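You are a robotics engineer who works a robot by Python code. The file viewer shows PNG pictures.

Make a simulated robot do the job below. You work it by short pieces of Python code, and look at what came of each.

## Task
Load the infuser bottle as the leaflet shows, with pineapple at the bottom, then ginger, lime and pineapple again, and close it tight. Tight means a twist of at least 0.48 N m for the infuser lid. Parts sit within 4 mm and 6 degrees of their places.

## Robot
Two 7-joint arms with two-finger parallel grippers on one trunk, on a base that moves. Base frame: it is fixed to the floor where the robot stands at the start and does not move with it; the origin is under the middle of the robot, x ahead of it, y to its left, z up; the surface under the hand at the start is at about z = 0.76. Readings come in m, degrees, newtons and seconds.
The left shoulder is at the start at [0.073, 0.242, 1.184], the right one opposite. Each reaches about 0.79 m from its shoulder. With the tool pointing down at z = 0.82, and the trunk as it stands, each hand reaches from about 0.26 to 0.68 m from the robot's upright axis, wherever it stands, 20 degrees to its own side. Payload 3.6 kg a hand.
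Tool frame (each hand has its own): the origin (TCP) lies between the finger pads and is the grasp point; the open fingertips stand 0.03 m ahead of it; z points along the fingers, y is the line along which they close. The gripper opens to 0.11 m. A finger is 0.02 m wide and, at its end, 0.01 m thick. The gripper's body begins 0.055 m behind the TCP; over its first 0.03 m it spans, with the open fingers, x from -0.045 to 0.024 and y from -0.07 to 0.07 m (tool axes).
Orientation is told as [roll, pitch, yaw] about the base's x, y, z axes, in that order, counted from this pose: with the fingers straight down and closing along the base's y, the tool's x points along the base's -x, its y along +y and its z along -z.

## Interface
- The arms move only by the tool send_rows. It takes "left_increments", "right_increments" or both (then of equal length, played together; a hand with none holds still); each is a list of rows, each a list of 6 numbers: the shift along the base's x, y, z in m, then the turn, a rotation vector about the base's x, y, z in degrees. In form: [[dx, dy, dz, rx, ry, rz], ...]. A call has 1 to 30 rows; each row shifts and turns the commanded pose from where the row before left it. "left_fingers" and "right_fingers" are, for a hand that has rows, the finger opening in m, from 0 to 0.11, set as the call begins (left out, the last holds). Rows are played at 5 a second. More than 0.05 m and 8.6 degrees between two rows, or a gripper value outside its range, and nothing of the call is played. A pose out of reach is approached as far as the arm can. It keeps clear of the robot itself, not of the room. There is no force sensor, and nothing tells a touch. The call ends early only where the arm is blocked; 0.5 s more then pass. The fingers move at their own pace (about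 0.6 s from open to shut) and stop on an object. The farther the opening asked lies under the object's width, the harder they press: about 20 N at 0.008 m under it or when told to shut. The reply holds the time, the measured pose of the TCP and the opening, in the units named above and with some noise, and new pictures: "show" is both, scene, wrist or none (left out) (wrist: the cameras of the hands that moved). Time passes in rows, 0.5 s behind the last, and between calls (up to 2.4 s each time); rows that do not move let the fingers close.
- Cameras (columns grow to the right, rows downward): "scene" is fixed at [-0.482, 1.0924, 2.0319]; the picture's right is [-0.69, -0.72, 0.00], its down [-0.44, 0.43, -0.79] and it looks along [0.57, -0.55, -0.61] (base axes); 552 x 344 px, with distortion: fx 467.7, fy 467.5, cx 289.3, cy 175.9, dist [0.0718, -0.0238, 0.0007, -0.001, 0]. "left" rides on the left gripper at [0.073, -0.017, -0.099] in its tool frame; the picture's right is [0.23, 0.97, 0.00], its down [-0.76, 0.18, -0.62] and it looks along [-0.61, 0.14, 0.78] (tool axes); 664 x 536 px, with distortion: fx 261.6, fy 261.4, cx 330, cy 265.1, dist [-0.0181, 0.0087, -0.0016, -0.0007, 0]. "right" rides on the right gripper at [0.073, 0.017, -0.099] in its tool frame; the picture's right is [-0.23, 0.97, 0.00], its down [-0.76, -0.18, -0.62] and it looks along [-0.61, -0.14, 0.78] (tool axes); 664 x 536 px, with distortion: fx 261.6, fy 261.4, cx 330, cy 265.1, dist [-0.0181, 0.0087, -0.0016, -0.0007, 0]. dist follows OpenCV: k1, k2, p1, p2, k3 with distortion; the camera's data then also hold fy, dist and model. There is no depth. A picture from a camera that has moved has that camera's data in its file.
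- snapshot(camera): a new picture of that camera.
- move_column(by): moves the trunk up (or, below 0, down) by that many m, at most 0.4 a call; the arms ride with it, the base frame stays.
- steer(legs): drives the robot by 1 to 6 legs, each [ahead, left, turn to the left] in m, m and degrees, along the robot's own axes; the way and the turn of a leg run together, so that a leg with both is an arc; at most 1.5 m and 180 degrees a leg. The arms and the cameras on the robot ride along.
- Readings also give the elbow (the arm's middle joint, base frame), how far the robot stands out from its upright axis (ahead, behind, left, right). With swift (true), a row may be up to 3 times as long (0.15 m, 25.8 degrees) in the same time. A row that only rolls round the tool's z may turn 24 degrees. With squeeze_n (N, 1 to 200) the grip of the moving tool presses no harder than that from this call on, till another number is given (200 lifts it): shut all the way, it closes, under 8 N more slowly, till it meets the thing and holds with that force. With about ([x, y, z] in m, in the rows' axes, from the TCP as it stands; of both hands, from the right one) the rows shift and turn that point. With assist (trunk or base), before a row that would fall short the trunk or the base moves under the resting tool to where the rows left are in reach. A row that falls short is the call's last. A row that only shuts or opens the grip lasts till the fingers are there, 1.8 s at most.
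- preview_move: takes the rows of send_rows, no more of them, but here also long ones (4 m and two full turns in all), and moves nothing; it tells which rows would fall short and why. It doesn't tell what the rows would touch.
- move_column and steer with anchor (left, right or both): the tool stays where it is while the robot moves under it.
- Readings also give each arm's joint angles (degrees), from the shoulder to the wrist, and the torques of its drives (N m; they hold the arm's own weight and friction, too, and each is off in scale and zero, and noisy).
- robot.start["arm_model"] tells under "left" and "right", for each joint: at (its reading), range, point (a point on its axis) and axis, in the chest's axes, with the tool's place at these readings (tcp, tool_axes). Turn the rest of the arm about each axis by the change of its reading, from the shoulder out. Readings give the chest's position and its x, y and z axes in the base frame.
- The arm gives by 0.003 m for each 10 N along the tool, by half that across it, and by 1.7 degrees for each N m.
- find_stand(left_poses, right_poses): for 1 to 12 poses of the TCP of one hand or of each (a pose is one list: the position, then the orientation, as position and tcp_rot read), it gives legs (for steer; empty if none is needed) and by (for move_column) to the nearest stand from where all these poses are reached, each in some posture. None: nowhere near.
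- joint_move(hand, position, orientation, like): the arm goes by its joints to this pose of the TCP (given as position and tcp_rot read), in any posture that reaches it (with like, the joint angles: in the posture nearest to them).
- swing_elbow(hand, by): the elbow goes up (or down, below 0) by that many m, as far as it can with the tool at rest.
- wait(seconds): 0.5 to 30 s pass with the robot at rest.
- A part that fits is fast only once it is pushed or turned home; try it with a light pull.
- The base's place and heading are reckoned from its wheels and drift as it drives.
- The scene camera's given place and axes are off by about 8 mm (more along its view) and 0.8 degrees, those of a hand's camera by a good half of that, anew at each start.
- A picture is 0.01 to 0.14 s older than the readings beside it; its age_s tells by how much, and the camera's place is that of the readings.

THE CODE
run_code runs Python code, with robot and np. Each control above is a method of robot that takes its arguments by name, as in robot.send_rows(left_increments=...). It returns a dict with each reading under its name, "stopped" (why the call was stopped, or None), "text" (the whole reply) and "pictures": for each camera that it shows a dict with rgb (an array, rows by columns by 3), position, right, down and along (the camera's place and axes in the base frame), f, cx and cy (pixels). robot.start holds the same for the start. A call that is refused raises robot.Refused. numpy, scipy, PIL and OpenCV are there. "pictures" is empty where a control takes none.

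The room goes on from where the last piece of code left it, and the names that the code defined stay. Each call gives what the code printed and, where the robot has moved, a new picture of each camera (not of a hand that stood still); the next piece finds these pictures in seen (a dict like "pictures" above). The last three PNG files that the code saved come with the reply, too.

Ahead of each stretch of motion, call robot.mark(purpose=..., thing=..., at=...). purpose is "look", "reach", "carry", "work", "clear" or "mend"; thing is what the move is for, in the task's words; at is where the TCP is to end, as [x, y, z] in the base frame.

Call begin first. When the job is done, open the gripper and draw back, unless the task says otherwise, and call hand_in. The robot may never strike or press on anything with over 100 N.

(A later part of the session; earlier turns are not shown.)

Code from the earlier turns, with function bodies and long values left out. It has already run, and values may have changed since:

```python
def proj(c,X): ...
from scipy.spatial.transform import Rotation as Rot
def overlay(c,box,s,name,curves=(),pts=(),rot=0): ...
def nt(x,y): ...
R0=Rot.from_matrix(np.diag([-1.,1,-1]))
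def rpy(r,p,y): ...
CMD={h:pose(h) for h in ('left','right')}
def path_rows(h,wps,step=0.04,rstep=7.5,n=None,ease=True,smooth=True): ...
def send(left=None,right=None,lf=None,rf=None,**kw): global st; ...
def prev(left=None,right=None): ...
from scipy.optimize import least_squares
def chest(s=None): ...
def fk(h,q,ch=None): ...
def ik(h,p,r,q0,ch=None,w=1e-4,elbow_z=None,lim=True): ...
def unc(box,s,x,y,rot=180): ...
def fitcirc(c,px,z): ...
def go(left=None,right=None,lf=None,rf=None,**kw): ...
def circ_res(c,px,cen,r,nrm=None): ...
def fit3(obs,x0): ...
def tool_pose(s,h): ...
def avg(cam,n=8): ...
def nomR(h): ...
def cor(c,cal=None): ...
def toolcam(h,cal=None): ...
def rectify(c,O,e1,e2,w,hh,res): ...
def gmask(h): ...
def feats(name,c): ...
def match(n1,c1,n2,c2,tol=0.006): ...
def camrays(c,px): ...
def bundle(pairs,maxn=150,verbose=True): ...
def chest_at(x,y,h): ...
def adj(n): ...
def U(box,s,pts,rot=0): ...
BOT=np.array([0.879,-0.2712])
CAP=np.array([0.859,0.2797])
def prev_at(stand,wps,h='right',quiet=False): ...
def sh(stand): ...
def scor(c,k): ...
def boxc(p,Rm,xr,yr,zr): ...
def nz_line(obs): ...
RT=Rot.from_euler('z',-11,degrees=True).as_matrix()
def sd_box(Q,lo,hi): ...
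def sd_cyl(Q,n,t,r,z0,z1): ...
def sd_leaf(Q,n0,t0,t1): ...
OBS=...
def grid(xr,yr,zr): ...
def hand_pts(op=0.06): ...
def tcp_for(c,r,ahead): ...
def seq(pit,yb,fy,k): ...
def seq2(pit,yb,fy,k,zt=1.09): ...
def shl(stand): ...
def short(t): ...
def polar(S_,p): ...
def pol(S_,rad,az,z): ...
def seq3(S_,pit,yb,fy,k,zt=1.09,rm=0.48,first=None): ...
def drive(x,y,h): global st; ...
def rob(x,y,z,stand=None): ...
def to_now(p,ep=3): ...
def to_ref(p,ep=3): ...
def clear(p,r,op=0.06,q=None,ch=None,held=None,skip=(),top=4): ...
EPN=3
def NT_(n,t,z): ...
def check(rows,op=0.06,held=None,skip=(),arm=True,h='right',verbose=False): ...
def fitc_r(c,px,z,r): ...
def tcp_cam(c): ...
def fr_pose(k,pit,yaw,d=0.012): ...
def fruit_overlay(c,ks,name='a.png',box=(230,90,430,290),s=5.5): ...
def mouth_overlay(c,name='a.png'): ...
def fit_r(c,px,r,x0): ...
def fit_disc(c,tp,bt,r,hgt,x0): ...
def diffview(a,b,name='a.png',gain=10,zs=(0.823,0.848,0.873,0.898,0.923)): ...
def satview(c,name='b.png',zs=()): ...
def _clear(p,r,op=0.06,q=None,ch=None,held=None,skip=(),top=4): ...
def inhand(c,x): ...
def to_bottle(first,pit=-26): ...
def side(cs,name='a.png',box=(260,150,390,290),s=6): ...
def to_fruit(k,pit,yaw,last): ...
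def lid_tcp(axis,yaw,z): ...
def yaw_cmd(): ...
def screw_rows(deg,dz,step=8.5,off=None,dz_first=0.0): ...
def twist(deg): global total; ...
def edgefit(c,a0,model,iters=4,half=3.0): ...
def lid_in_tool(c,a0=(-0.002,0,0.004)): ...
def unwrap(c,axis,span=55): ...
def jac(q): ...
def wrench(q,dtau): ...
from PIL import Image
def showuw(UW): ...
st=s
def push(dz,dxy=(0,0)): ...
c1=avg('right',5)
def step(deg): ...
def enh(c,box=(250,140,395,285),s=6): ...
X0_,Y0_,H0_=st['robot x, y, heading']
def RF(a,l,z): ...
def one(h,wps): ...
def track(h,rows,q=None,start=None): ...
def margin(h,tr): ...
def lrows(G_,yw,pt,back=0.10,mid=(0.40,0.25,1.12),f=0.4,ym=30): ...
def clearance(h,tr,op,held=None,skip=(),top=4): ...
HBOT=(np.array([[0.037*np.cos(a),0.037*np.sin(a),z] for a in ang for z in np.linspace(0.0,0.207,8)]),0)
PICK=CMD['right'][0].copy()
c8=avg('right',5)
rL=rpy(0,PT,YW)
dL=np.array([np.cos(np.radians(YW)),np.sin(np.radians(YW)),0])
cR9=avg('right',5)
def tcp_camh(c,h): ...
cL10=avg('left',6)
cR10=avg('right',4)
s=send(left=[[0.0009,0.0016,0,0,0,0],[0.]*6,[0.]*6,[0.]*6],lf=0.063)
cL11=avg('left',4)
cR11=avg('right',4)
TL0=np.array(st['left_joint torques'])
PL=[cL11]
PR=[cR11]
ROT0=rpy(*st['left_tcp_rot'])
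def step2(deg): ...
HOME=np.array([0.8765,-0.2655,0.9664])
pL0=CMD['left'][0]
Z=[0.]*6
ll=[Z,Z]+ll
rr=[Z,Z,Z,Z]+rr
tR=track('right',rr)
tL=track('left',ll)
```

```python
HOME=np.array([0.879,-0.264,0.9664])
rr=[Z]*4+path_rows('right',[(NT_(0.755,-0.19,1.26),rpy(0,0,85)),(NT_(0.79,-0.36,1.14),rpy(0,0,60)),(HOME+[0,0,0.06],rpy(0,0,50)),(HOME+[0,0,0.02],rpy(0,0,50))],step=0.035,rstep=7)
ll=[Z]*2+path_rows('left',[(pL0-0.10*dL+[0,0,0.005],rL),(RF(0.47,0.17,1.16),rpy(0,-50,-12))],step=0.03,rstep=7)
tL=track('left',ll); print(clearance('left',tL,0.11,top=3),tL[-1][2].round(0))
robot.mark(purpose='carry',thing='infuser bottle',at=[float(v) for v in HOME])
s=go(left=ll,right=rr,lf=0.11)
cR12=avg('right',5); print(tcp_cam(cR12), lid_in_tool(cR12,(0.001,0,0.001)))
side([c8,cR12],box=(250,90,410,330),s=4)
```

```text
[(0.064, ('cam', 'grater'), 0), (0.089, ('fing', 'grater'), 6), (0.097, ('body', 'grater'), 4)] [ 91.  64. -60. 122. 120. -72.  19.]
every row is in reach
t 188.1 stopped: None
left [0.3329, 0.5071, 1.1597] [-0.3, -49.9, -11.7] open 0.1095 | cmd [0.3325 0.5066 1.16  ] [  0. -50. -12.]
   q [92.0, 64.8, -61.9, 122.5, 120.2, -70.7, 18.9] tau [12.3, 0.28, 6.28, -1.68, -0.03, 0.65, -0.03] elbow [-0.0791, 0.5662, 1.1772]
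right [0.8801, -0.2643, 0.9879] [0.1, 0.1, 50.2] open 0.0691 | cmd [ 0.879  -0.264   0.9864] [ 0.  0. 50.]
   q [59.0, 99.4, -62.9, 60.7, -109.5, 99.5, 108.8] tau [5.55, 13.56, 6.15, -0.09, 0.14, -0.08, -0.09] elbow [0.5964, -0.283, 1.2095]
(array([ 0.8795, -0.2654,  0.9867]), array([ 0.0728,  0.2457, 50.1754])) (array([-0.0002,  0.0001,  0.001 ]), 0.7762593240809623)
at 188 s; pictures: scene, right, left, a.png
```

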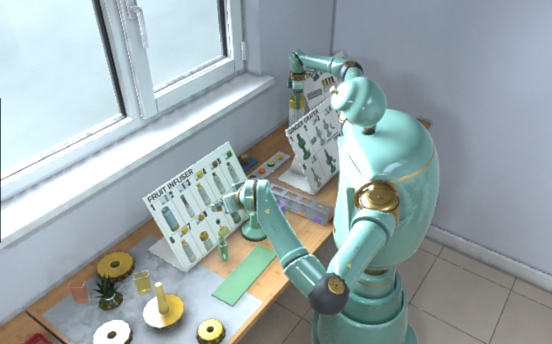

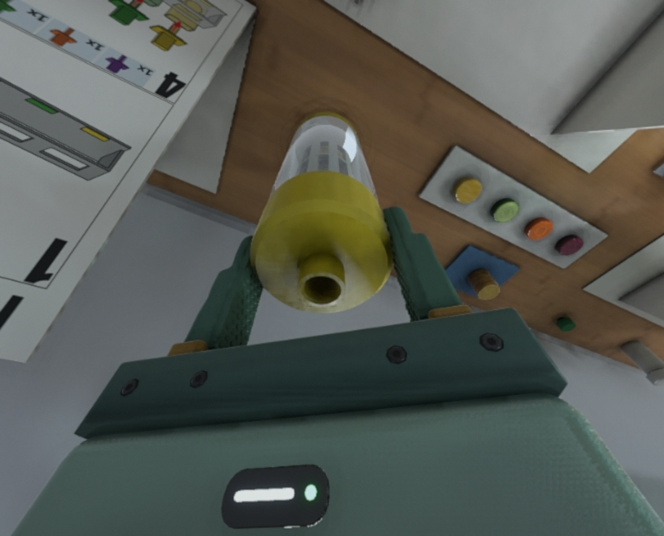

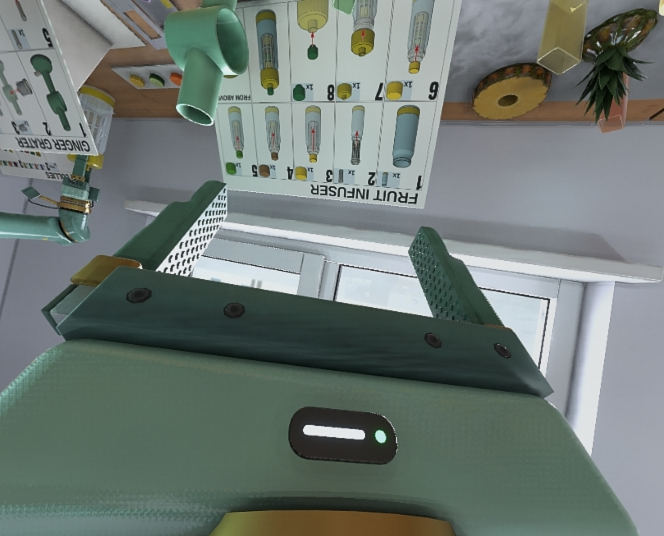

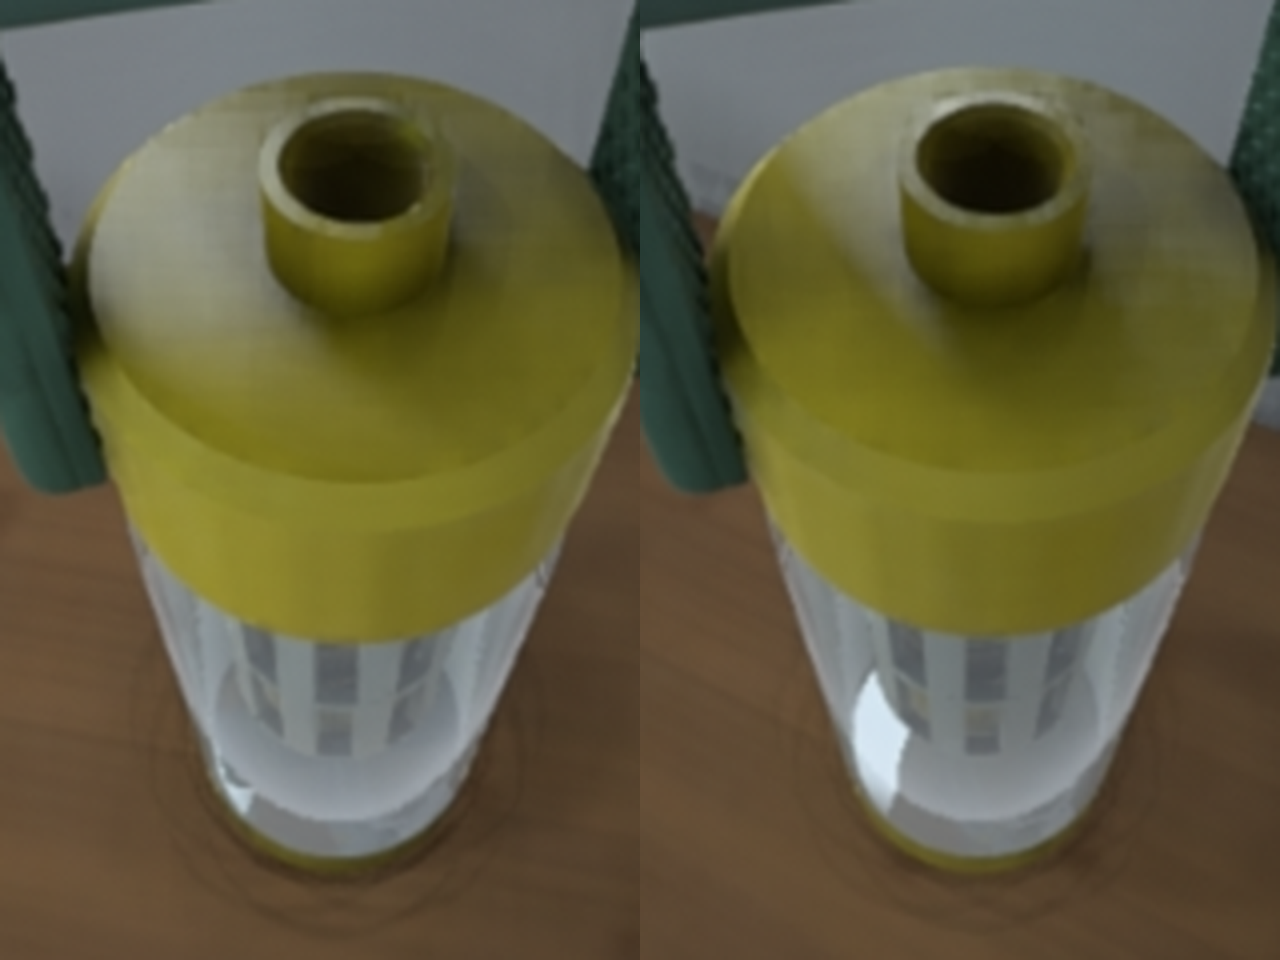

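```python
s=send(right=[[0,0,-0.009,0,0,0],[0,0,-0.008,0,0,0],[0,0,-0.0045,0,0,0]])
cR13=avg('right',8); print(tcp_cam(cR13), lid_in_tool(cR13,(0.001,0,0.001)))
CAPn=to_now([CAP[0],CAP[1],0.772],EPN); print(CAP,CAPn)
ims=[];BX=[]
for c in (cR9,PR[-1],c1,cR12,cR13):
    p=proj(cor(c),CAPn)[0]; m=p.round().astype(int); b=(m[0]-16,m[1]-16,m[0]+16,m[1]+16); BX.append(b); print(p,np.linalg.norm(c['position']-CAPn))
    im=np.array(Image.fromarray(c['rgb']).crop(b).resize((384,384),Image.LANCZOS)).astype(float)
    ims.append(np.clip(255*(im/255)**0.7,0,255).astype(np.uint8))
Image.fromarray(np.hstack(ims)).save('a.png')
cL12=avg('left',10)
Image.fromarray(cL12['rgb']).crop((240,0,380,110)).resize((1260,990),Image.LANCZOS).rotate(180).save('b.png')
```

```text
t 189.0 stopped: None
right [0.8789, -0.2624, 0.9661] [0.1, 0.1, 50.2] open 0.0691 | cmd [ 0.879  -0.264   0.9649] [ 0.  0. 50.]
   q [58.8, 98.9, -66.6, 60.9, -105.5, 94.6, 110.9] tau [5.1, 11.72, 5.28, -0.08, 0.4, -0.17, -0.02] elbow [0.5942, -0.2795, 1.2074]
(array([ 0.8777, -0.2645,  0.9659]), array([ 0.0379,  0.165 , 50.1774])) (array([-0.0002, -0.    ,  0.001 ]), 0.7462252055110551)
[0.859  0.2797] [0.857  0.2894 0.772 ]
[196.8323 131.8357] 0.6802131522828649
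[202.8963 146.236 ] 0.6840115781883719
[603.4247 293.8266] 0.6781384329972778
[565.9588 325.8893] 0.6777600282851242
[572.6729 335.0076] 0.6677262443802093
at 189 s; pictures: scene, right, a.png, b.png
```

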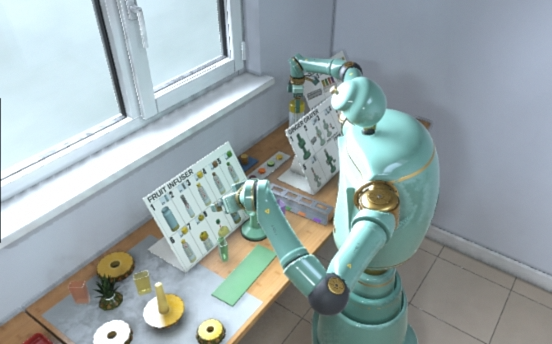

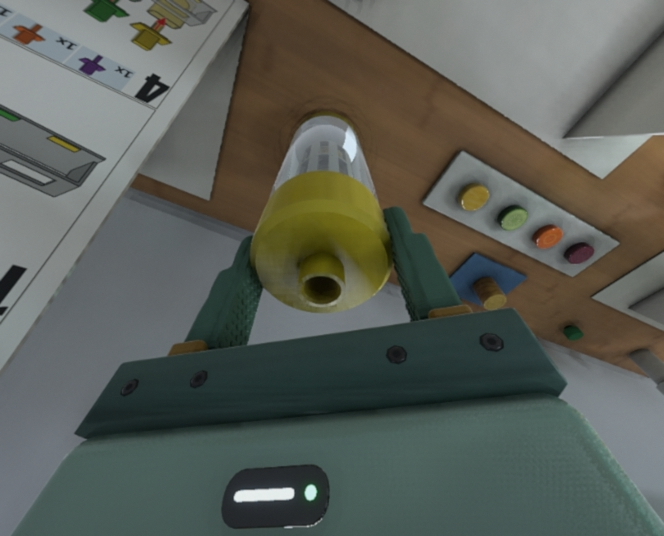

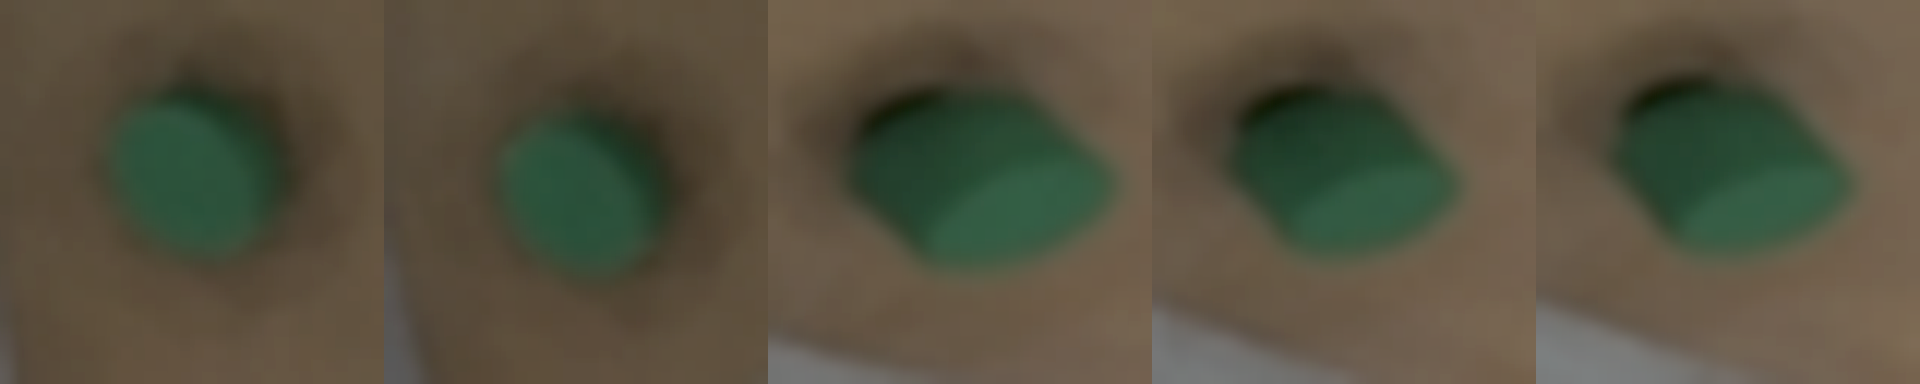

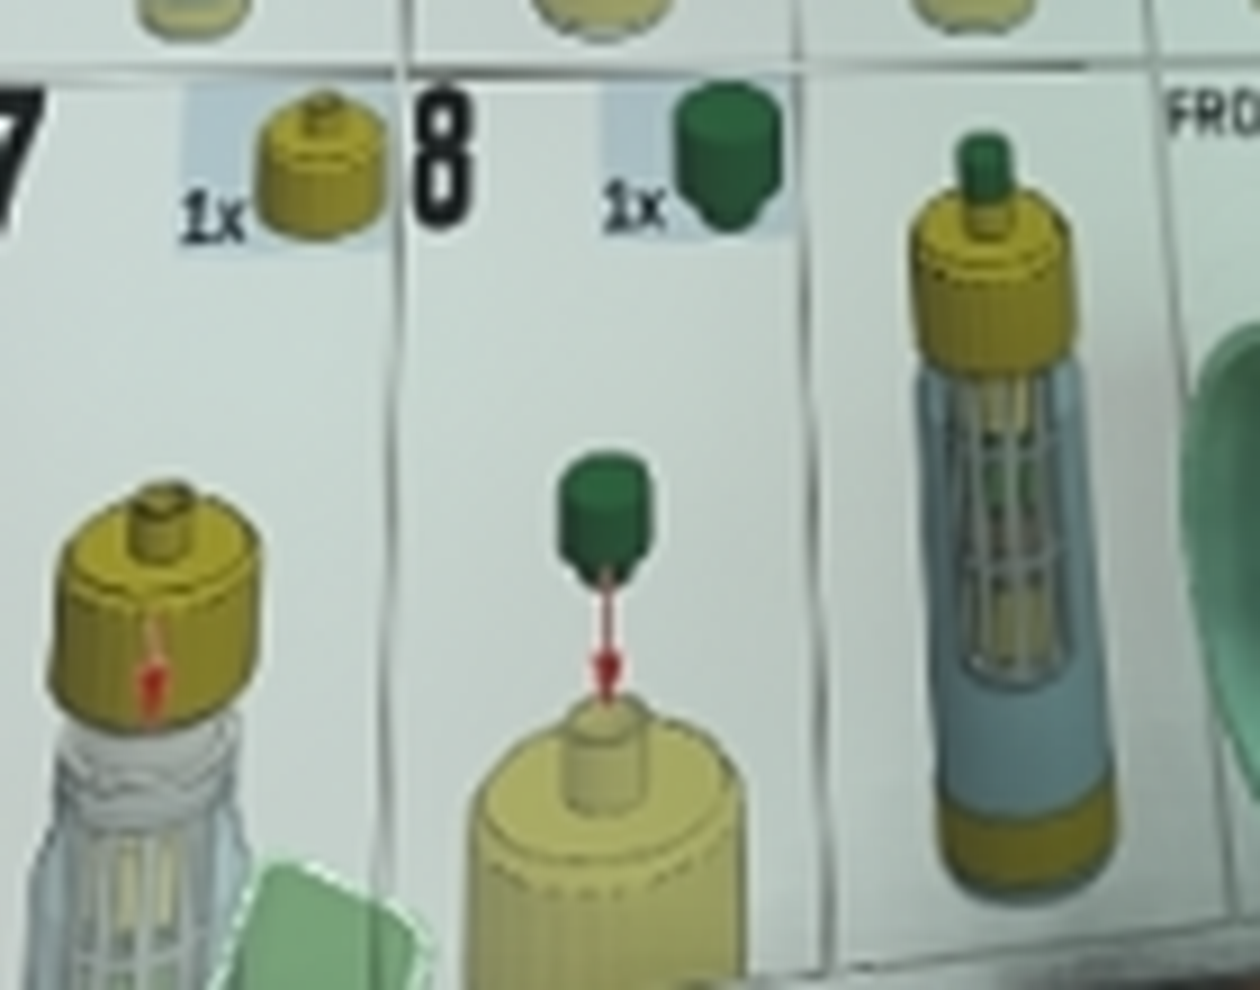

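```python
px=[(185,180),(196,198),(252,215),(220,212),(226,205)]
obs=[(cor(c),b[0]+u/12-0.5,b[1]+v/12-0.5) for c,b,(u,v) in zip((cR9,PR[-1],c1,cR12,cR13),BX,px)]
sol=least_squares(lambda X:np.concatenate([proj(c,X)[0]-[u,v] for c,u,v in obs]),CAPn); PLUG=sol.x; print(PLUG,sol.fun.round(1),np.round(nt(*to_ref(PLUG,EPN)[:2]),3))
print(st['text'])
```

```text
[0.855  0.2856 0.7783] [ 0.8  0.6 -0.1 -0.5 -1.1 -0.4  0.7  0.1  0.1  1. ] [0.894 0.107]
clock: 189.0
left_position: [0.3326, 0.5073, 1.1598]
left_tcp_rot: [-0.3, -49.9, -11.7]
left_opening: 0.1095
left_joint angles: [92.0, 64.8, -61.9, 122.5, 120.2, -70.7, 18.8]
left_joint torques: [11.97, 0.63, 6.12, -1.78, -0.08, 0.68, -0.03]
left_elbow: [-0.0791, 0.5662, 1.1772]
right_position: [0.8789, -0.2624, 0.9661]
right_tcp_rot: [0.1, 0.1, 50.2]
right_opening: 0.0691
right_joint angles: [58.8, 98.9, -66.6, 60.9, -105.5, 94.6, 110.9]
right_joint torques: [5.1, 11.72, 5.28, -0.08, 0.4, -0.17, -0.02]
right_elbow: [0.5942, -0.2795, 1.2074]
right joints allow a turn about the tool's z of: [60.0, -280.0]
trunk travel left (down, up): [-0.298, 0.465]
robot x, y, heading: [0.1412, 0.0449, 47.6]
stands out: [0.538, 0.304, 0.585, 0.808]
chest position: [0.1786, 0.0851, 1.1852]
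chest axes: [[0.6683, 0.7289, -0.1486], [-0.7371, 0.6758, 0.0002], [0.1005, 0.1094, 0.9889]]
at 189 s; pictures: none, as the robot has not moved
```

```python
HEAD=np.array([0.855,0.2856,0.7775])
OBS['slices']=lambda Q:sd_box(Q,[0.775,-0.31,0.76],[0.84,-0.05,0.778])
OBS['inffoot']=lambda Q:sd_box(Q,[0.63,0.066,0.76],[0.825,0.49,0.765])
q0=np.array([90,50,-85,60,-100,70,60.])
for pt in (-25,-35,-45):
    for az in (30,45,60,75):
        r_=rpy(0,pt,az+11); p_=tcp_for(HEAD,r_,0.021); out=[]
        for ez in (0.95,1.02,1.10):
            q,e,er=ik('right',p_,r_,q0,elbow_z=ez); el=fk('right',q)[2][3]
            cl_=clearance('right',[(p_,r_,q,e)],0.045,skip=(('fing','table'),),top=2)
            out.append((round(e,3),round(el[2],2),[(d,k) for d,k,_ in cl_]))
        print(pt,az,q.round(0)); [print('    ',o) for o in out]
```

```text
-25 30 [  96.   28. -147.   49.  -45.   31.  172.]
     (np.float64(0.005), np.float64(1.15), [(-0.012, ('wrist', 'infleaf')), (0.0, ('body', 'infstrut'))])
     (np.float64(0.005), np.float64(1.15), [(-0.012, ('wrist', 'infleaf')), (0.0, ('body', 'infstrut'))])
     (np.float64(0.004), np.float64(1.15), [(-0.012, ('wrist', 'infleaf')), (0.0, ('body', 'infstrut'))])
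-25 45 [  67.   40.  -72.   56. -127.   58.  172.]
     (np.float64(0.0), np.float64(0.99), [(-0.025, ('elb', 'grleaf')), (-0.015, ('upper', 'grleaf'))])
     (np.float64(0.0), np.float64(1.02), [(-0.044, ('elb', 'grleaf')), (-0.019, ('upper', 'grleaf'))])
     (np.float64(0.0), np.float64(1.05), [(-0.027, ('elb', 'grleaf')), (-0.013, ('upper', 'grleaf'))])
-25 60 [  81.   39. -102.   50.  -88.   45.  150.]
     (np.float64(0.0), np.float64(0.99), [(-0.014, ('elb', 'grleaf')), (-0.009, ('upper', 'grleaf'))])
     (np.float64(0.0), np.float64(1.02), [(-0.042, ('elb', 'grleaf')), (-0.019, ('upper', 'grleaf'))])
     (np.float64(0.0), np.float64(1.1), [(-0.006, ('body', 'wall')), (0.012, ('fing', 'wall'))])
-25 75 [  81.   35. -106.   39.  -71.   52.  117.]
     (np.float64(0.0), np.float64(1.01), [(-0.011, ('body', 'wall')), (0.001, ('elb', 'grleaf'))])
     (np.float64(0.0), np.float64(1.03), [(-0.024, ('elb', 'grleaf')), (-0.015, ('upper', 'grleaf'))])
     (np.float64(0.0), np.float64(1.09), [(-0.011, ('body', 'wall')), (0.009, ('fing', 'wall'))])
-35 30 [  97.   34. -147.   61.  -37.    8.  172.]
     (np.float64(0.005), np.float64(1.15), [(-0.022, ('wrist', 'infleaf')), (-0.001, ('body', 'infstrut'))])
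     (np.float64(0.005), np.float64(1.15), [(-0.022, ('wrist', 'infleaf')), (-0.001, ('body', 'infstrut'))])
     (np.float64(0.005), np.float64(1.15), [(-0.022, ('wrist', 'infleaf')), (-0.001, ('body', 'infstrut'))])
-35 45 [  98.   35. -147.   62.  -48.    8.  172.]
     (np.float64(0.001), np.float64(1.15), [(0.007, ('wrist', 'infleaf')), (0.013, ('body', 'infstrut'))])
     (np.float64(0.001), np.float64(1.15), [(0.007, ('wrist', 'infleaf')), (0.013, ('body', 'infstrut'))])
     (np.float64(0.001), np.float64(1.16), [(0.007, ('wrist', 'infleaf')), (0.013, ('body', 'infstrut'))])
-35 60 [  80.   45. -105.   57.  -80.   29.  152.]
     (np.float64(0.0), np.float64(0.96), [(-0.029, ('elb', 'grleaf')), (-0.01, ('upper', 'grleaf'))])
     (np.float64(0.0), np.float64(1.02), [(-0.051, ('elb', 'grleaf')), (-0.016, ('upper', 'grleaf'))])
     (np.float64(0.0), np.float64(1.1), [(0.002, ('body', 'wall')), (0.011, ('elb', 'grleaf'))])
-35 75 [  80.   40. -108.   44.  -53.   40.  109.]
     (np.float64(0.0), np.float64(0.99), [(-0.015, ('elb', 'grleaf')), (-0.007, ('body', 'wall'))])
     (np.float64(0.0), np.float64(1.03), [(-0.048, ('elb', 'grleaf')), (-0.018, ('upper', 'grleaf'))])
     (np.float64(0.0), np.float64(1.09), [(-0.007, ('body', 'wall')), (0.01, ('fing', 'wall'))])
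-45 30 [  81.   45. -113.   73.   34.  -34.   96.]
     (np.float64(0.0), np.float64(0.96), [(-0.051, ('elb', 'grleaf')), (-0.019, ('wrist', 'infleaf'))])
     (np.float64(0.0), np.float64(1.02), [(-0.051, ('elb', 'grleaf')), (-0.019, ('wrist', 'infleaf'))])
     (np.float64(0.0), np.float64(1.1), [(-0.019, ('wrist', 'infleaf')), (-0.0, ('elb', 'grleaf'))])
-45 45 [  84.   46. -118.   69.   37.  -15.   75.]
     (np.float64(0.0), np.float64(0.96), [(-0.048, ('elb', 'grleaf')), (-0.01, ('fore', 'grleaf'))])
     (np.float64(0.0), np.float64(1.03), [(-0.051, ('elb', 'grleaf')), (-0.011, ('upper', 'grleaf'))])
     (np.float64(0.0), np.float64(1.11), [(0.01, ('elb', 'grleaf')), (0.013, ('body', 'infstrut'))])
-45 60 [  79.   47. -110.   61.  -51.   13.  134.]
     (np.float64(0.0), np.float64(0.96), [(-0.051, ('elb', 'grleaf')), (-0.007, ('upper', 'grleaf'))])
     (np.float64(0.0), np.float64(1.02), [(-0.047, ('elb', 'grleaf')), (-0.013, ('upper', 'grleaf'))])
     (np.float64(0.0), np.float64(1.1), [(0.004, ('elb', 'grleaf')), (0.009, ('body', 'wall'))])
-45 75 [  79.   43. -112.   46.  -24.   34.   87.]
     (np.float64(0.0), np.float64(0.97), [(-0.036, ('elb', 'grleaf')), (-0.013, ('upper', 'grleaf'))])
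     (np.float64(0.0), np.float64(1.02), [(-0.049, ('elb', 'grleaf')), (-0.017, ('upper', 'grleaf'))])
     (np.float64(0.0), np.float64(1.09), [(-0.003, ('body', 'wall')), (0.003, ('elb', 'grleaf'))])
at 189 s; pictures: none, as the robot has not moved
```

```python
def seg(a,b,n=30): return np.array([NT_(*(np.array(a)+(np.array(b)-np.array(a))*s)) for s in np.linspace(0,1,n)])
CV=[seg((0.632,0.066,0.76),(0.787,0.066,1.022)),seg((0.787,0.066,1.022),(0.787,0.3,1.022)),seg((0.94,-0.3,0.76),(0.94,0.35,0.76)),
    seg((0.502,-0.127,0.76),(0.657,-0.127,1.022)),seg((0.822,0.066,0.76),(0.632,0.066,0.76)),seg((0.906,-0.3,1.075),(0.906,0.3,1.075)),seg((0.81,0.125,0.76),(0.75,0.125,0.96))]
def ovl(c,box,s,name,rot=180):
    cc=cor(c); cv=[X[((X-cc['position'])@cc['along'])>0.45*np.linalg.norm(X-cc['position'],axis=1)] for X in CV]
    overlay(cc,box,s,name,curves=[X for X in cv if len(X)>1],pts=[PLUG],rot=rot)
ovl(cR9,(100,0,420,300),4,'a.png'); ovl(cR12,(440,60,664,400),4,'b.png'); ovl(cL12,(60,0,360,230),4,'c.png')
```

```text
at 189 s; pictures: a.png, b.png, c.png
```

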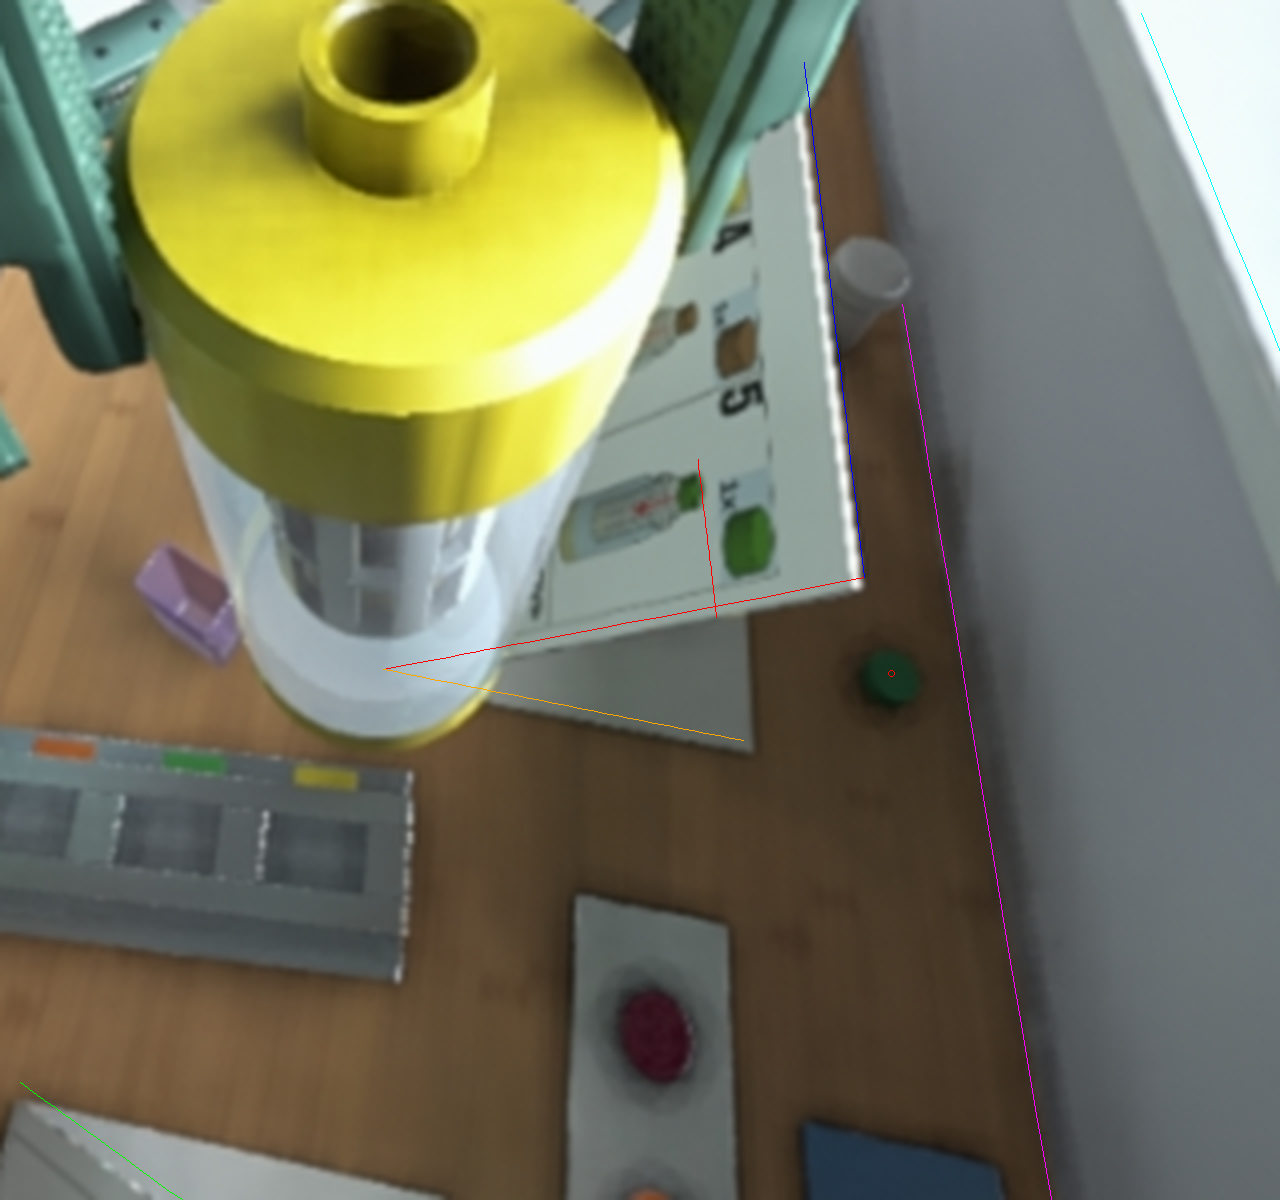

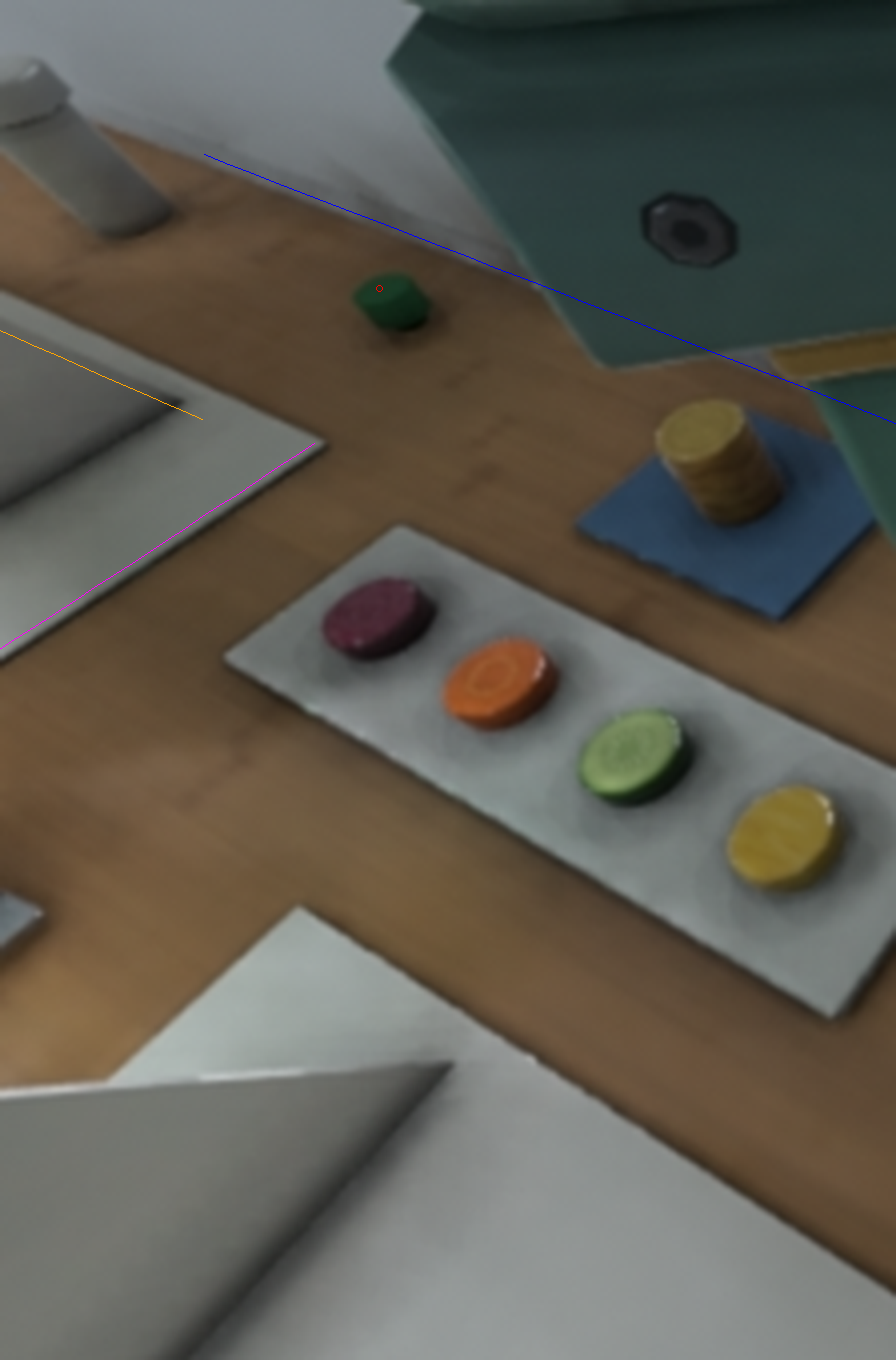

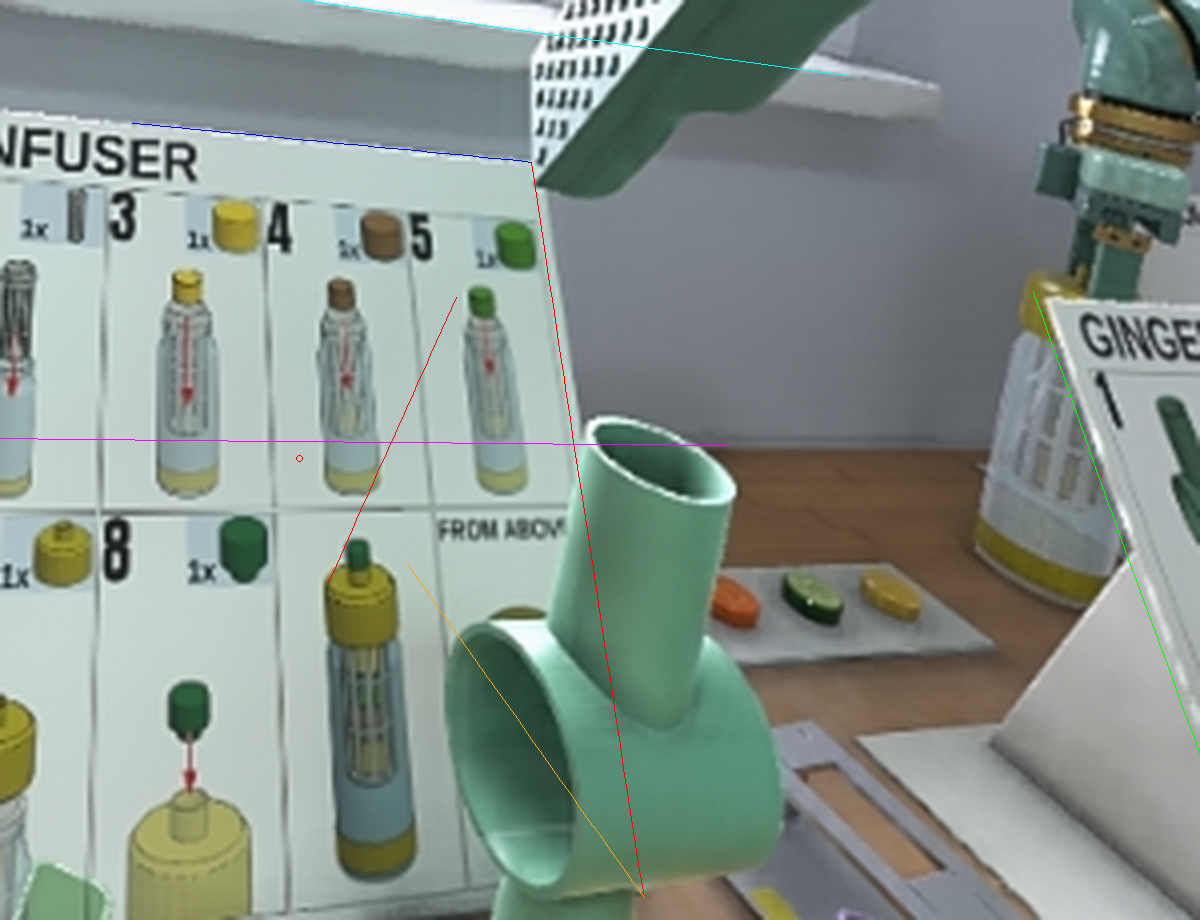

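```python
def sd_tri(Q,t0=0.133):
    V=np.array([[0.632,0.76],[0.805,0.76],[0.75,0.96]]); P2=Q[:,[0,2]]; d=np.full(len(Q),9.); ins=np.ones(len(Q),bool)
    for i in range(3):
        a,b=V[i],V[(i+1)%3]; e=b-a; u=np.clip((P2-a)@e/(e@e),0,1); d=np.minimum(d,np.linalg.norm(P2-a-u[:,None]*e,axis=1)); ins&=(e[0]*(P2-a)[:,1]-e[1]*(P2-a)[:,0])>=0
    d=np.where(ins,0,d); return np.hypot(d,np.maximum(np.abs(Q[:,1]-t0)-0.003,0))
OBS['infstrut']=sd_tri
OBS['infleaf']=lambda Q:sd_leaf(Q,0.632,0.062,0.49)
def clearance(h,tr,op,held=None,skip=(),top=4,ch=None,only=None):
    best={}
    for i,(p,r,q,e) in enumerate(tr):
        Rm=(r*R0).as_matrix(); hp=hand_pts(op)
        if h=='left': hp['cam']=(np.array([[0.079,-0.017,-0.108]]),0.027)
        parts={k:(p+X@Rm.T,rad) for k,(X,rad) in hp.items()}
        if held is not None: parts['held']=(p+np.array(held[0])@Rm.T,held[1])
        if q is not None:
            pts=fk(h,q,ch)[2]; a=np.linspace(0,1,10)[:,None]
            parts['fore']=(pts[4]+(pts[5]-pts[4])*a,0.037);parts['elb']=(pts[3]+(pts[4]-pts[3])*a,0.048);parts['upper']=(pts[1]+(pts[3]-pts[1])*a,0.052)
        for k,(X,rad) in parts.items():
            if only and k not in only: continue
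            Q=np.array([to_ref(x,EPN) for x in X])@RT.T
            for o,f in OBS.items():
                if o in skip or (k,o) in skip: continue
                d=round(float(f(Q).min()-rad),3)
                if d<best.get((k,o),(9,))[0]: best[k,o]=(d,i)
    return sorted((v[0],k,v[1]) for k,v in best.items())[:top]
for pt in (-30,-38,-45,-52):
    for az in (45,52,60):
        r_=rpy(0,pt,az+11); p_=tcp_for(HEAD,r_,0.021)
        print(pt,az,[(d,k) for d,k,_ in clearance('right',[(p_,r_,None,0)],0.045,skip=(('fing','table'),),top=4)])
tdir=NT_(0,1,0)-NT_(0,0,0); ndir=NT_(1,0,0)-NT_(0,0,0)
cp,cR=chest()
for dt in (0,0.06,0.10,0.14):
  for pt,az in ((-38,52),(-45,52),(-50,55)):
    ch_=(cp+dt*tdir,cR); r_=rpy(0,pt,az+11); p_=tcp_for(HEAD,r_,0.021); out=[]
    for ez in (0.95,1.0,1.05,1.10,1.15):
        q,e,er=ik('right',p_,r_,np.array([84,46,-110,65,-60,20,130.]),ch=ch_,elbow_z=ez); el=fk('right',q,ch_)[2][3]
        d,k,_=clearance('right',[(p_,r_,q,e)],0.045,ch=ch_,only=('fore','elb','upper'),top=1)[0]
        out.append(f"{el[2]:.2f}:{d:.3f} {k[0][:2]}-{k[1][:3]} q5 {q[4]:.0f} q6 {q[5]:.0f} e{e*1000:.0f}")
    print(dt,pt,az,out)
```

```text
-30 45 [(0.002, ('wrist', 'infleaf')), (0.008, ('body', 'wall')), (0.014, ('fing', 'wall')), (0.033, ('body', 'infstrut'))]
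-30 52 [(0.003, ('body', 'wall')), (0.013, ('fing', 'wall')), (0.013, ('wrist', 'infleaf')), (0.037, ('fing', 'inffoot'))]
-30 60 [(-0.002, ('body', 'wall')), (0.011, ('fing', 'wall')), (0.026, ('wrist', 'infleaf')), (0.037, ('fing', 'inffoot'))]
-38 45 [(0.007, ('wrist', 'infleaf')), (0.014, ('fing', 'wall')), (0.017, ('body', 'wall')), (0.032, ('body', 'infstrut'))]
-38 52 [(0.01, ('body', 'wall')), (0.012, ('fing', 'wall')), (0.021, ('wrist', 'infleaf')), (0.035, ('fing', 'inffoot'))]
-38 60 [(0.004, ('body', 'wall')), (0.011, ('fing', 'wall')), (0.034, ('fing', 'inffoot')), (0.038, ('wrist', 'infleaf'))]
-45 45 [(0.014, ('fing', 'wall')), (0.015, ('wrist', 'infleaf')), (0.024, ('body', 'wall')), (0.026, ('cam', 'table'))]
-45 52 [(0.012, ('fing', 'wall')), (0.017, ('body', 'wall')), (0.026, ('cam', 'table')), (0.031, ('wrist', 'infleaf'))]
-45 60 [(0.009, ('body', 'wall')), (0.011, ('fing', 'wall')), (0.026, ('cam', 'slices')), (0.026, ('cam', 'table'))]
-52 45 [(0.008, ('cam', 'table')), (0.014, ('fing', 'wall')), (0.024, ('wrist', 'infleaf')), (0.031, ('body', 'wall'))]
-52 52 [(0.008, ('cam', 'table')), (0.012, ('fing', 'wall')), (0.023, ('body', 'wall')), (0.026, ('cam', 'slices'))]
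-52 60 [(0.008, ('cam', 'table')), (0.011, ('fing', 'wall')), (0.013, ('cam', 'slices')), (0.014, ('body', 'wall'))]
0 -38 52 ['1.13:0.038 el-grl q5 -67 q6 10 e0', '1.14:0.041 el-grl q5 -65 q6 9 e0', '1.14:0.043 el-grl q5 -63 q6 8 e0', '1.14:0.042 fo-inf q5 -62 q6 8 e0', '1.15:0.041 fo-inf q5 -41 q6 5 e0']
0 -45 52 ['0.96:-0.049 el-grl q5 64 q6 -51 e0', '1.01:-0.050 el-grl q5 71 q6 -37 e0', '1.13:0.026 el-grl q5 -7 q6 -2 e0', '1.13:0.028 el-grl q5 -24 q6 -2 e0', '1.13:0.032 el-grl q5 -50 q6 -4 e0']
0 -50 55 ['0.96:-0.048 el-grl q5 -131 q6 44 e0', '1.01:-0.050 el-grl q5 -115 q6 29 e0', '1.05:-0.041 el-grl q5 -101 q6 14 e0', '1.10:-0.001 el-grl q5 -48 q6 1 e0', '1.10:-0.000 el-grl q5 -44 q6 0 e0']
0.06 -38 52 ['0.96:-0.040 el-grl q5 -146 q6 64 e0', '1.01:-0.047 el-grl q5 -129 q6 50 e0', '1.06:-0.037 el-grl q5 -113 q6 36 e0', '1.09:-0.002 el-grl q5 -99 q6 25 e0', '1.15:0.041 fo-inf q5 -46 q6 6 e0']
0.06 -45 52 ['0.96:-0.050 el-grl q5 -137 q6 52 e0', '1.01:-0.051 el-grl q5 -122 q6 38 e0', '1.05:-0.044 el-grl q5 -109 q6 23 e0', '1.12:0.015 el-grl q5 -76 q6 3 e0', '1.13:0.020 el-grl q5 -42 q6 1 e0']
0.06 -50 55 ['0.96:-0.049 el-grl q5 -125 q6 46 e0', '1.01:-0.051 el-grl q5 -107 q6 30 e0', '1.06:-0.046 el-grl q5 -85 q6 15 e0', '1.09:-0.014 el-grl q5 -38 q6 5 e0', '1.10:-0.007 el-grl q5 -4 q6 4 e0']
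0.1 -38 52 ['0.96:-0.025 el-grl q5 -143 q6 65 e0', '1.01:-0.049 el-grl q5 -125 q6 50 e0', '1.06:-0.041 el-grl q5 -109 q6 36 e0', '1.10:0.002 el-grl q5 -89 q6 22 e0', '1.15:0.040 fo-inf q5 -43 q6 8 e0']
0.1 -45 52 ['0.96:-0.039 el-grl q5 -133 q6 54 e0', '1.01:-0.050 el-grl q5 -117 q6 38 e0', '1.06:-0.048 el-grl q5 -100 q6 24 e0', '1.10:-0.004 el-grl q5 -72 q6 9 e0', '1.12:0.013 el-grl q5 -26 q6 4 e0']
0.1 -50 55 ['0.96:-0.046 el-grl q5 -121 q6 48 e0', '1.01:-0.051 el-grl q5 -101 q6 32 e0', '1.06:-0.051 el-grl q5 -74 q6 17 e0', '1.09:-0.020 el-grl q5 -29 q6 9 e0', '1.11:-0.001 el-grl q5 28 q6 9 e0']
0.14 -38 52 ['0.96:-0.007 el-grl q5 -141 q6 67 e0', '1.01:-0.034 el-grl q5 -122 q6 51 e0', '1.06:-0.040 el-grl q5 -104 q6 36 e0', '1.10:0.001 el-grl q5 -81 q6 22 e0', '1.14:0.039 fo-inf q5 -38 q6 11 e0']
0.14 -45 52 ['0.96:-0.020 el-grl q5 -130 q6 56 e0', '1.01:-0.043 el-grl q5 -111 q6 40 e0', '1.06:-0.049 el-grl q5 -91 q6 25 e0', '1.10:-0.010 el-grl q5 -57 q6 11 e0', '1.12:0.011 el-grl q5 -11 q6 8 e0']
0.14 -50 55 ['0.96:-0.028 el-grl q5 -118 q6 51 e0', '1.01:-0.050 el-grl q5 -95 q6 35 e0', '1.06:-0.050 el-grl q5 -65 q6 20 e0', '1.09:-0.025 el-grl q5 -21 q6 13 e0', '1.12:0.008 el-grl q5 36 q6 16 e0']
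at 189 s; pictures: none, as the robot has not moved
```

```python
def track(h,rows,q=None,start=None,ch=None):
    p,r=start or CMD[h]; q=np.array(st[h+'_joint angles'],float) if q is None else q; out=[]
    for w in rows:
        for k in range(2):
            p=p+np.array(w[:3])/2; r=Rot.from_rotvec(np.array(w[3:])/2,degrees=True)*r
            q,e,er=ik(h,p,r,q,ch=ch)
        out.append((p,r,q,e))
    return out
def NTof(p): return np.r_[nt(*to_ref(p,EPN)[:2]),p[2]].round(3)
def plan(pt,az,sh=np.zeros(3)):
    r_=rpy(0,pt,az+11); p_=tcp_for(HEAD,r_,0.021)-sh; zt=(r_*R0).apply([0,0,1.])
    return p_,r_,zt
for dn,dt in ((0,0),(-0.05,0.08),(-0.06,0.13)):
  for pt,az in ((-38,52),(-45,52)):
    sh=dn*ndir+dt*tdir; ch_=(cp+sh,cR); p_,r_,zt=plan(pt,az)
    up=CMD['right'][0]+[0,0,0.07]
    q1=track('right',path_rows('right',[(up,None)]))[-1][2]
    sv=CMD['right']; CMD['right']=(up+sh,sv[1])
    rows=path_rows('right',[(NT_(0.77,-0.2+dt/2,1.05),rpy(0,pt*0.4,58)),(p_-0.13*zt+[0,0,0.02],r_),(p_,r_)],step=0.04)
    tr=track('right',rows,q=q1,ch=ch_); CMD['right']=sv
    print(dn,dt,pt,az,len(rows),tr[-1][2].round(0),'err',round(max(t[3] for t in tr),3),'elbow',NTof(fk('right',tr[-1][2],ch_)[2][3]),clearance('right',tr[1:],0.045,ch=ch_,skip=(('fing','table'),('fing','wall'),'bottle'),top=4))
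```

```text
0 0 -38 52 18 [  48.   40.  -42.   63. -136.   52.  159.] err 0.0 elbow [ 0.6   -0.182  1.001] [(-0.051, ('elb', 'grleaf'), 15), (-0.026, ('fore', 'grleaf'), 13), (-0.014, ('upper', 'grleaf'), 16), (0.002, ('body', 'infleaf'), 12)]
0 0 -45 52 18 [  40.   36.  -29.   66. -139.   47.  154.] err 0.0 elbow [ 0.576 -0.186  0.973] [(-0.051, ('elb', 'grleaf'), 13), (-0.04, ('fore', 'grleaf'), 13), (-0.008, ('upper', 'grleaf'), 16), (0.009, ('body', 'infleaf'), 13)]
-0.05 0.08 -38 52 16 [  58.   47.  -60.   49. -102.   42.  140.] err 0.0 elbow [ 0.572 -0.12   1.043] [(-0.033, ('elb', 'grleaf'), 13), (-0.021, ('fore', 'grleaf'), 13), (0.003, ('body', 'infleaf'), 10), (0.01, ('body', 'wall'), 14)]
-0.05 0.08 -45 52 16 [ 57.  50. -66.  51. -85.  30. 135.] err 0.0 elbow [ 0.568 -0.135  1.045] [(-0.046, ('elb', 'grleaf'), 13), (-0.035, ('fore', 'grleaf'), 13), (0.011, ('body', 'infleaf'), 11), (0.017, ('body', 'wall'), 14)]
-0.06 0.13 -38 52 15 [ 58.  51. -61.  45. -91.  43. 128.] err 0.0 elbow [ 0.561 -0.088  1.051] [(-0.013, ('elb', 'grleaf'), 11), (-0.007, ('fore', 'grleaf'), 11), (0.002, ('body', 'infleaf'), 9), (0.01, ('body', 'wall'), 13)]
-0.06 0.13 -45 52 15 [ 57.  53. -67.  47. -70.  33. 120.] err 0.0 elbow [ 0.557 -0.102  1.052] [(-0.023, ('elb', 'grleaf'), 12), (-0.019, ('fore', 'grleaf'), 11), (0.011, ('body', 'infleaf'), 10), (0.017, ('body', 'wall'), 13)]
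at 189 s; pictures: none, as the robot has not moved
```

```python
BASE=np.array([X0_,Y0_,0])
def at_stand(dn,dt,dh):
    sh=dn*ndir+dt*tdir; Zr=Rot.from_euler('z',dh,degrees=True)
    T=lambda p:Zr.apply(p-BASE)+BASE+sh
    return T,Zr,(T(cp),Zr.as_matrix()@cR)
SPOUT=np.array([0.8785,-0.2645,0.9785])
def sim(dn,dt,dh,pt,az,az2=-55,verbose=False):
    T,Zr,ch_=at_stand(dn,dt,dh); p_,r_,zt=plan(pt,az); sv=CMD['right']
    up=sv[0]+[0,0,0.07]; q1=track('right',path_rows('right',[(up,None)]))[-1][2]
    CMD['right']=(T(up),Zr*sv[1])
    try:
        pre=p_-0.12*zt+[0,0,0.0]-0.012*tdir
        rows=path_rows('right',[(pre+[0,0,0.07]-0.06*tdir-0.02*ndir,rpy(0,pt*0.8,az+11)),(pre,r_),(p_,r_)],step=0.04)
        tr=track('right',rows,q=q1,ch=ch_); c1_=clearance('right',tr,0.045,ch=ch_,skip=(('fing','table'),('fing','wall'),('body','wall'),('cam','table'),'bottle'),top=2)
        CMD['right']=(p_,r_); r2=rpy(0,pt,az2+11); p2=tcp_for(SPOUT+[0,0,0.008],r2,0.021)
        rows2=path_rows('right',[(pre,r_),(NT_(0.80,-0.08,1.04),rpy(0,pt,25)),(p2+[0,0,0.06],r2),(p2,r2)],step=0.04)
        tr2=track('right',rows2,q=tr[-1][2],ch=ch_); c2_=clearance('right',tr2[3:],0.026,ch=ch_,skip=(('fing','table'),'bottle'),top=2)
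    finally: CMD['right']=sv
    print((dn,dt,dh,pt,az),tr[-1][2].round(0),round(max(t[3] for t in tr),3),NTof(fk('right',tr[-1][2],ch_)[2][3]),c1_,'\n      ->',tr2[-1][2].round(0),round(max(t[3] for t in tr2),3),c2_)
for dn,dt,dh in ((-0.06,0.18,0),(-0.06,0.22,0),(-0.03,0.22,0),(0,0.28,-20),(0,0.24,-20),(-0.02,0.28,-15)):
    sim(dn,dt,dh,-44,53)
```

```text
(-0.06, 0.18, 0, -44, 53) [ 59.  58. -76.  45. -53.  36. 105.] 0.0 [ 0.557 -0.069  1.067] [(-0.006, ('fore', 'grleaf'), 10), (-0.002, ('elb', 'grleaf'), 11)] 
      -> [ 170.  110. -118.   47. -164.   79.  172.] 0.008 [(0.009, ('fore', 'grleaf'), 0), (0.021, ('cam', 'grleaf'), 3)]
(-0.06, 0.22, 0, -44, 53) [ 60.  60. -81.  41. -41.  39.  94.] 0.0 [ 0.555 -0.039  1.073] [(0.006, ('fore', 'grleaf'), 8), (0.017, ('elb', 'grleaf'), 9)] 
      -> [-64. 114. -62.  34.  38.  34. 172.] 0.0 [(0.011, ('fore', 'grleaf'), 0), (0.021, ('cam', 'grleaf'), 3)]
(-0.03, 0.22, 0, -44, 53) [ 64.  67. -94.  57. -29.  28.  94.] 0.0 [ 0.578 -0.071  1.098] [(0.01, ('elb', 'grleaf'), 10), (0.01, ('fore', 'grleaf'), 8)] 
      -> [-40. 116. -65.  49.  25.  21. 172.] 0.0 [(0.016, ('fore', 'grleaf'), 0), (0.021, ('cam', 'grleaf'), 3)]
(0, 0.28, -20, -44, 53) [ 57.  37. -46.  38. -96.  55. 100.] 0.0 [ 0.531 -0.025  1.023] [(-0.021, ('fore', 'grleaf'), 12), (-0.003, ('fing', 'grleaf'), 0)] 
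      -> [  90.   60.  -26.    2. -164.   55.  172.] 0.003 [(-0.018, ('fore', 'grleaf'), 0), (0.021, ('cam', 'grleaf'), 3)]
(0, 0.24, -20, -44, 53) [ 57.  35. -48.  42. -99.  52. 108.] 0.0 [ 0.533 -0.054  1.019] [(-0.025, ('fore', 'grleaf'), 13), (-0.005, ('elb', 'grleaf'), 14)] 
      -> [  93.   58.  -35.    2. -164.   66.  172.] 0.009 [(-0.024, ('fore', 'grleaf'), 0), (0.021, ('cam', 'grleaf'), 3)]
(-0.02, 0.28, -15, -44, 53) [ 57.  42. -50.  35. -86.  54.  96.] 0.0 [ 0.534 -0.014  1.033] [(-0.01, ('fore', 'grleaf'), 10), (-0.003, ('fing', 'grleaf'), 0)] 
      -> [  87.   66.  -20.    2. -164.   50.  172.] 0.006 [(-0.011, ('fore', 'grleaf'), 0), (0.021, ('cam', 'grleaf'), 3)]
at 189 s; pictures: none, as the robot has not moved
```

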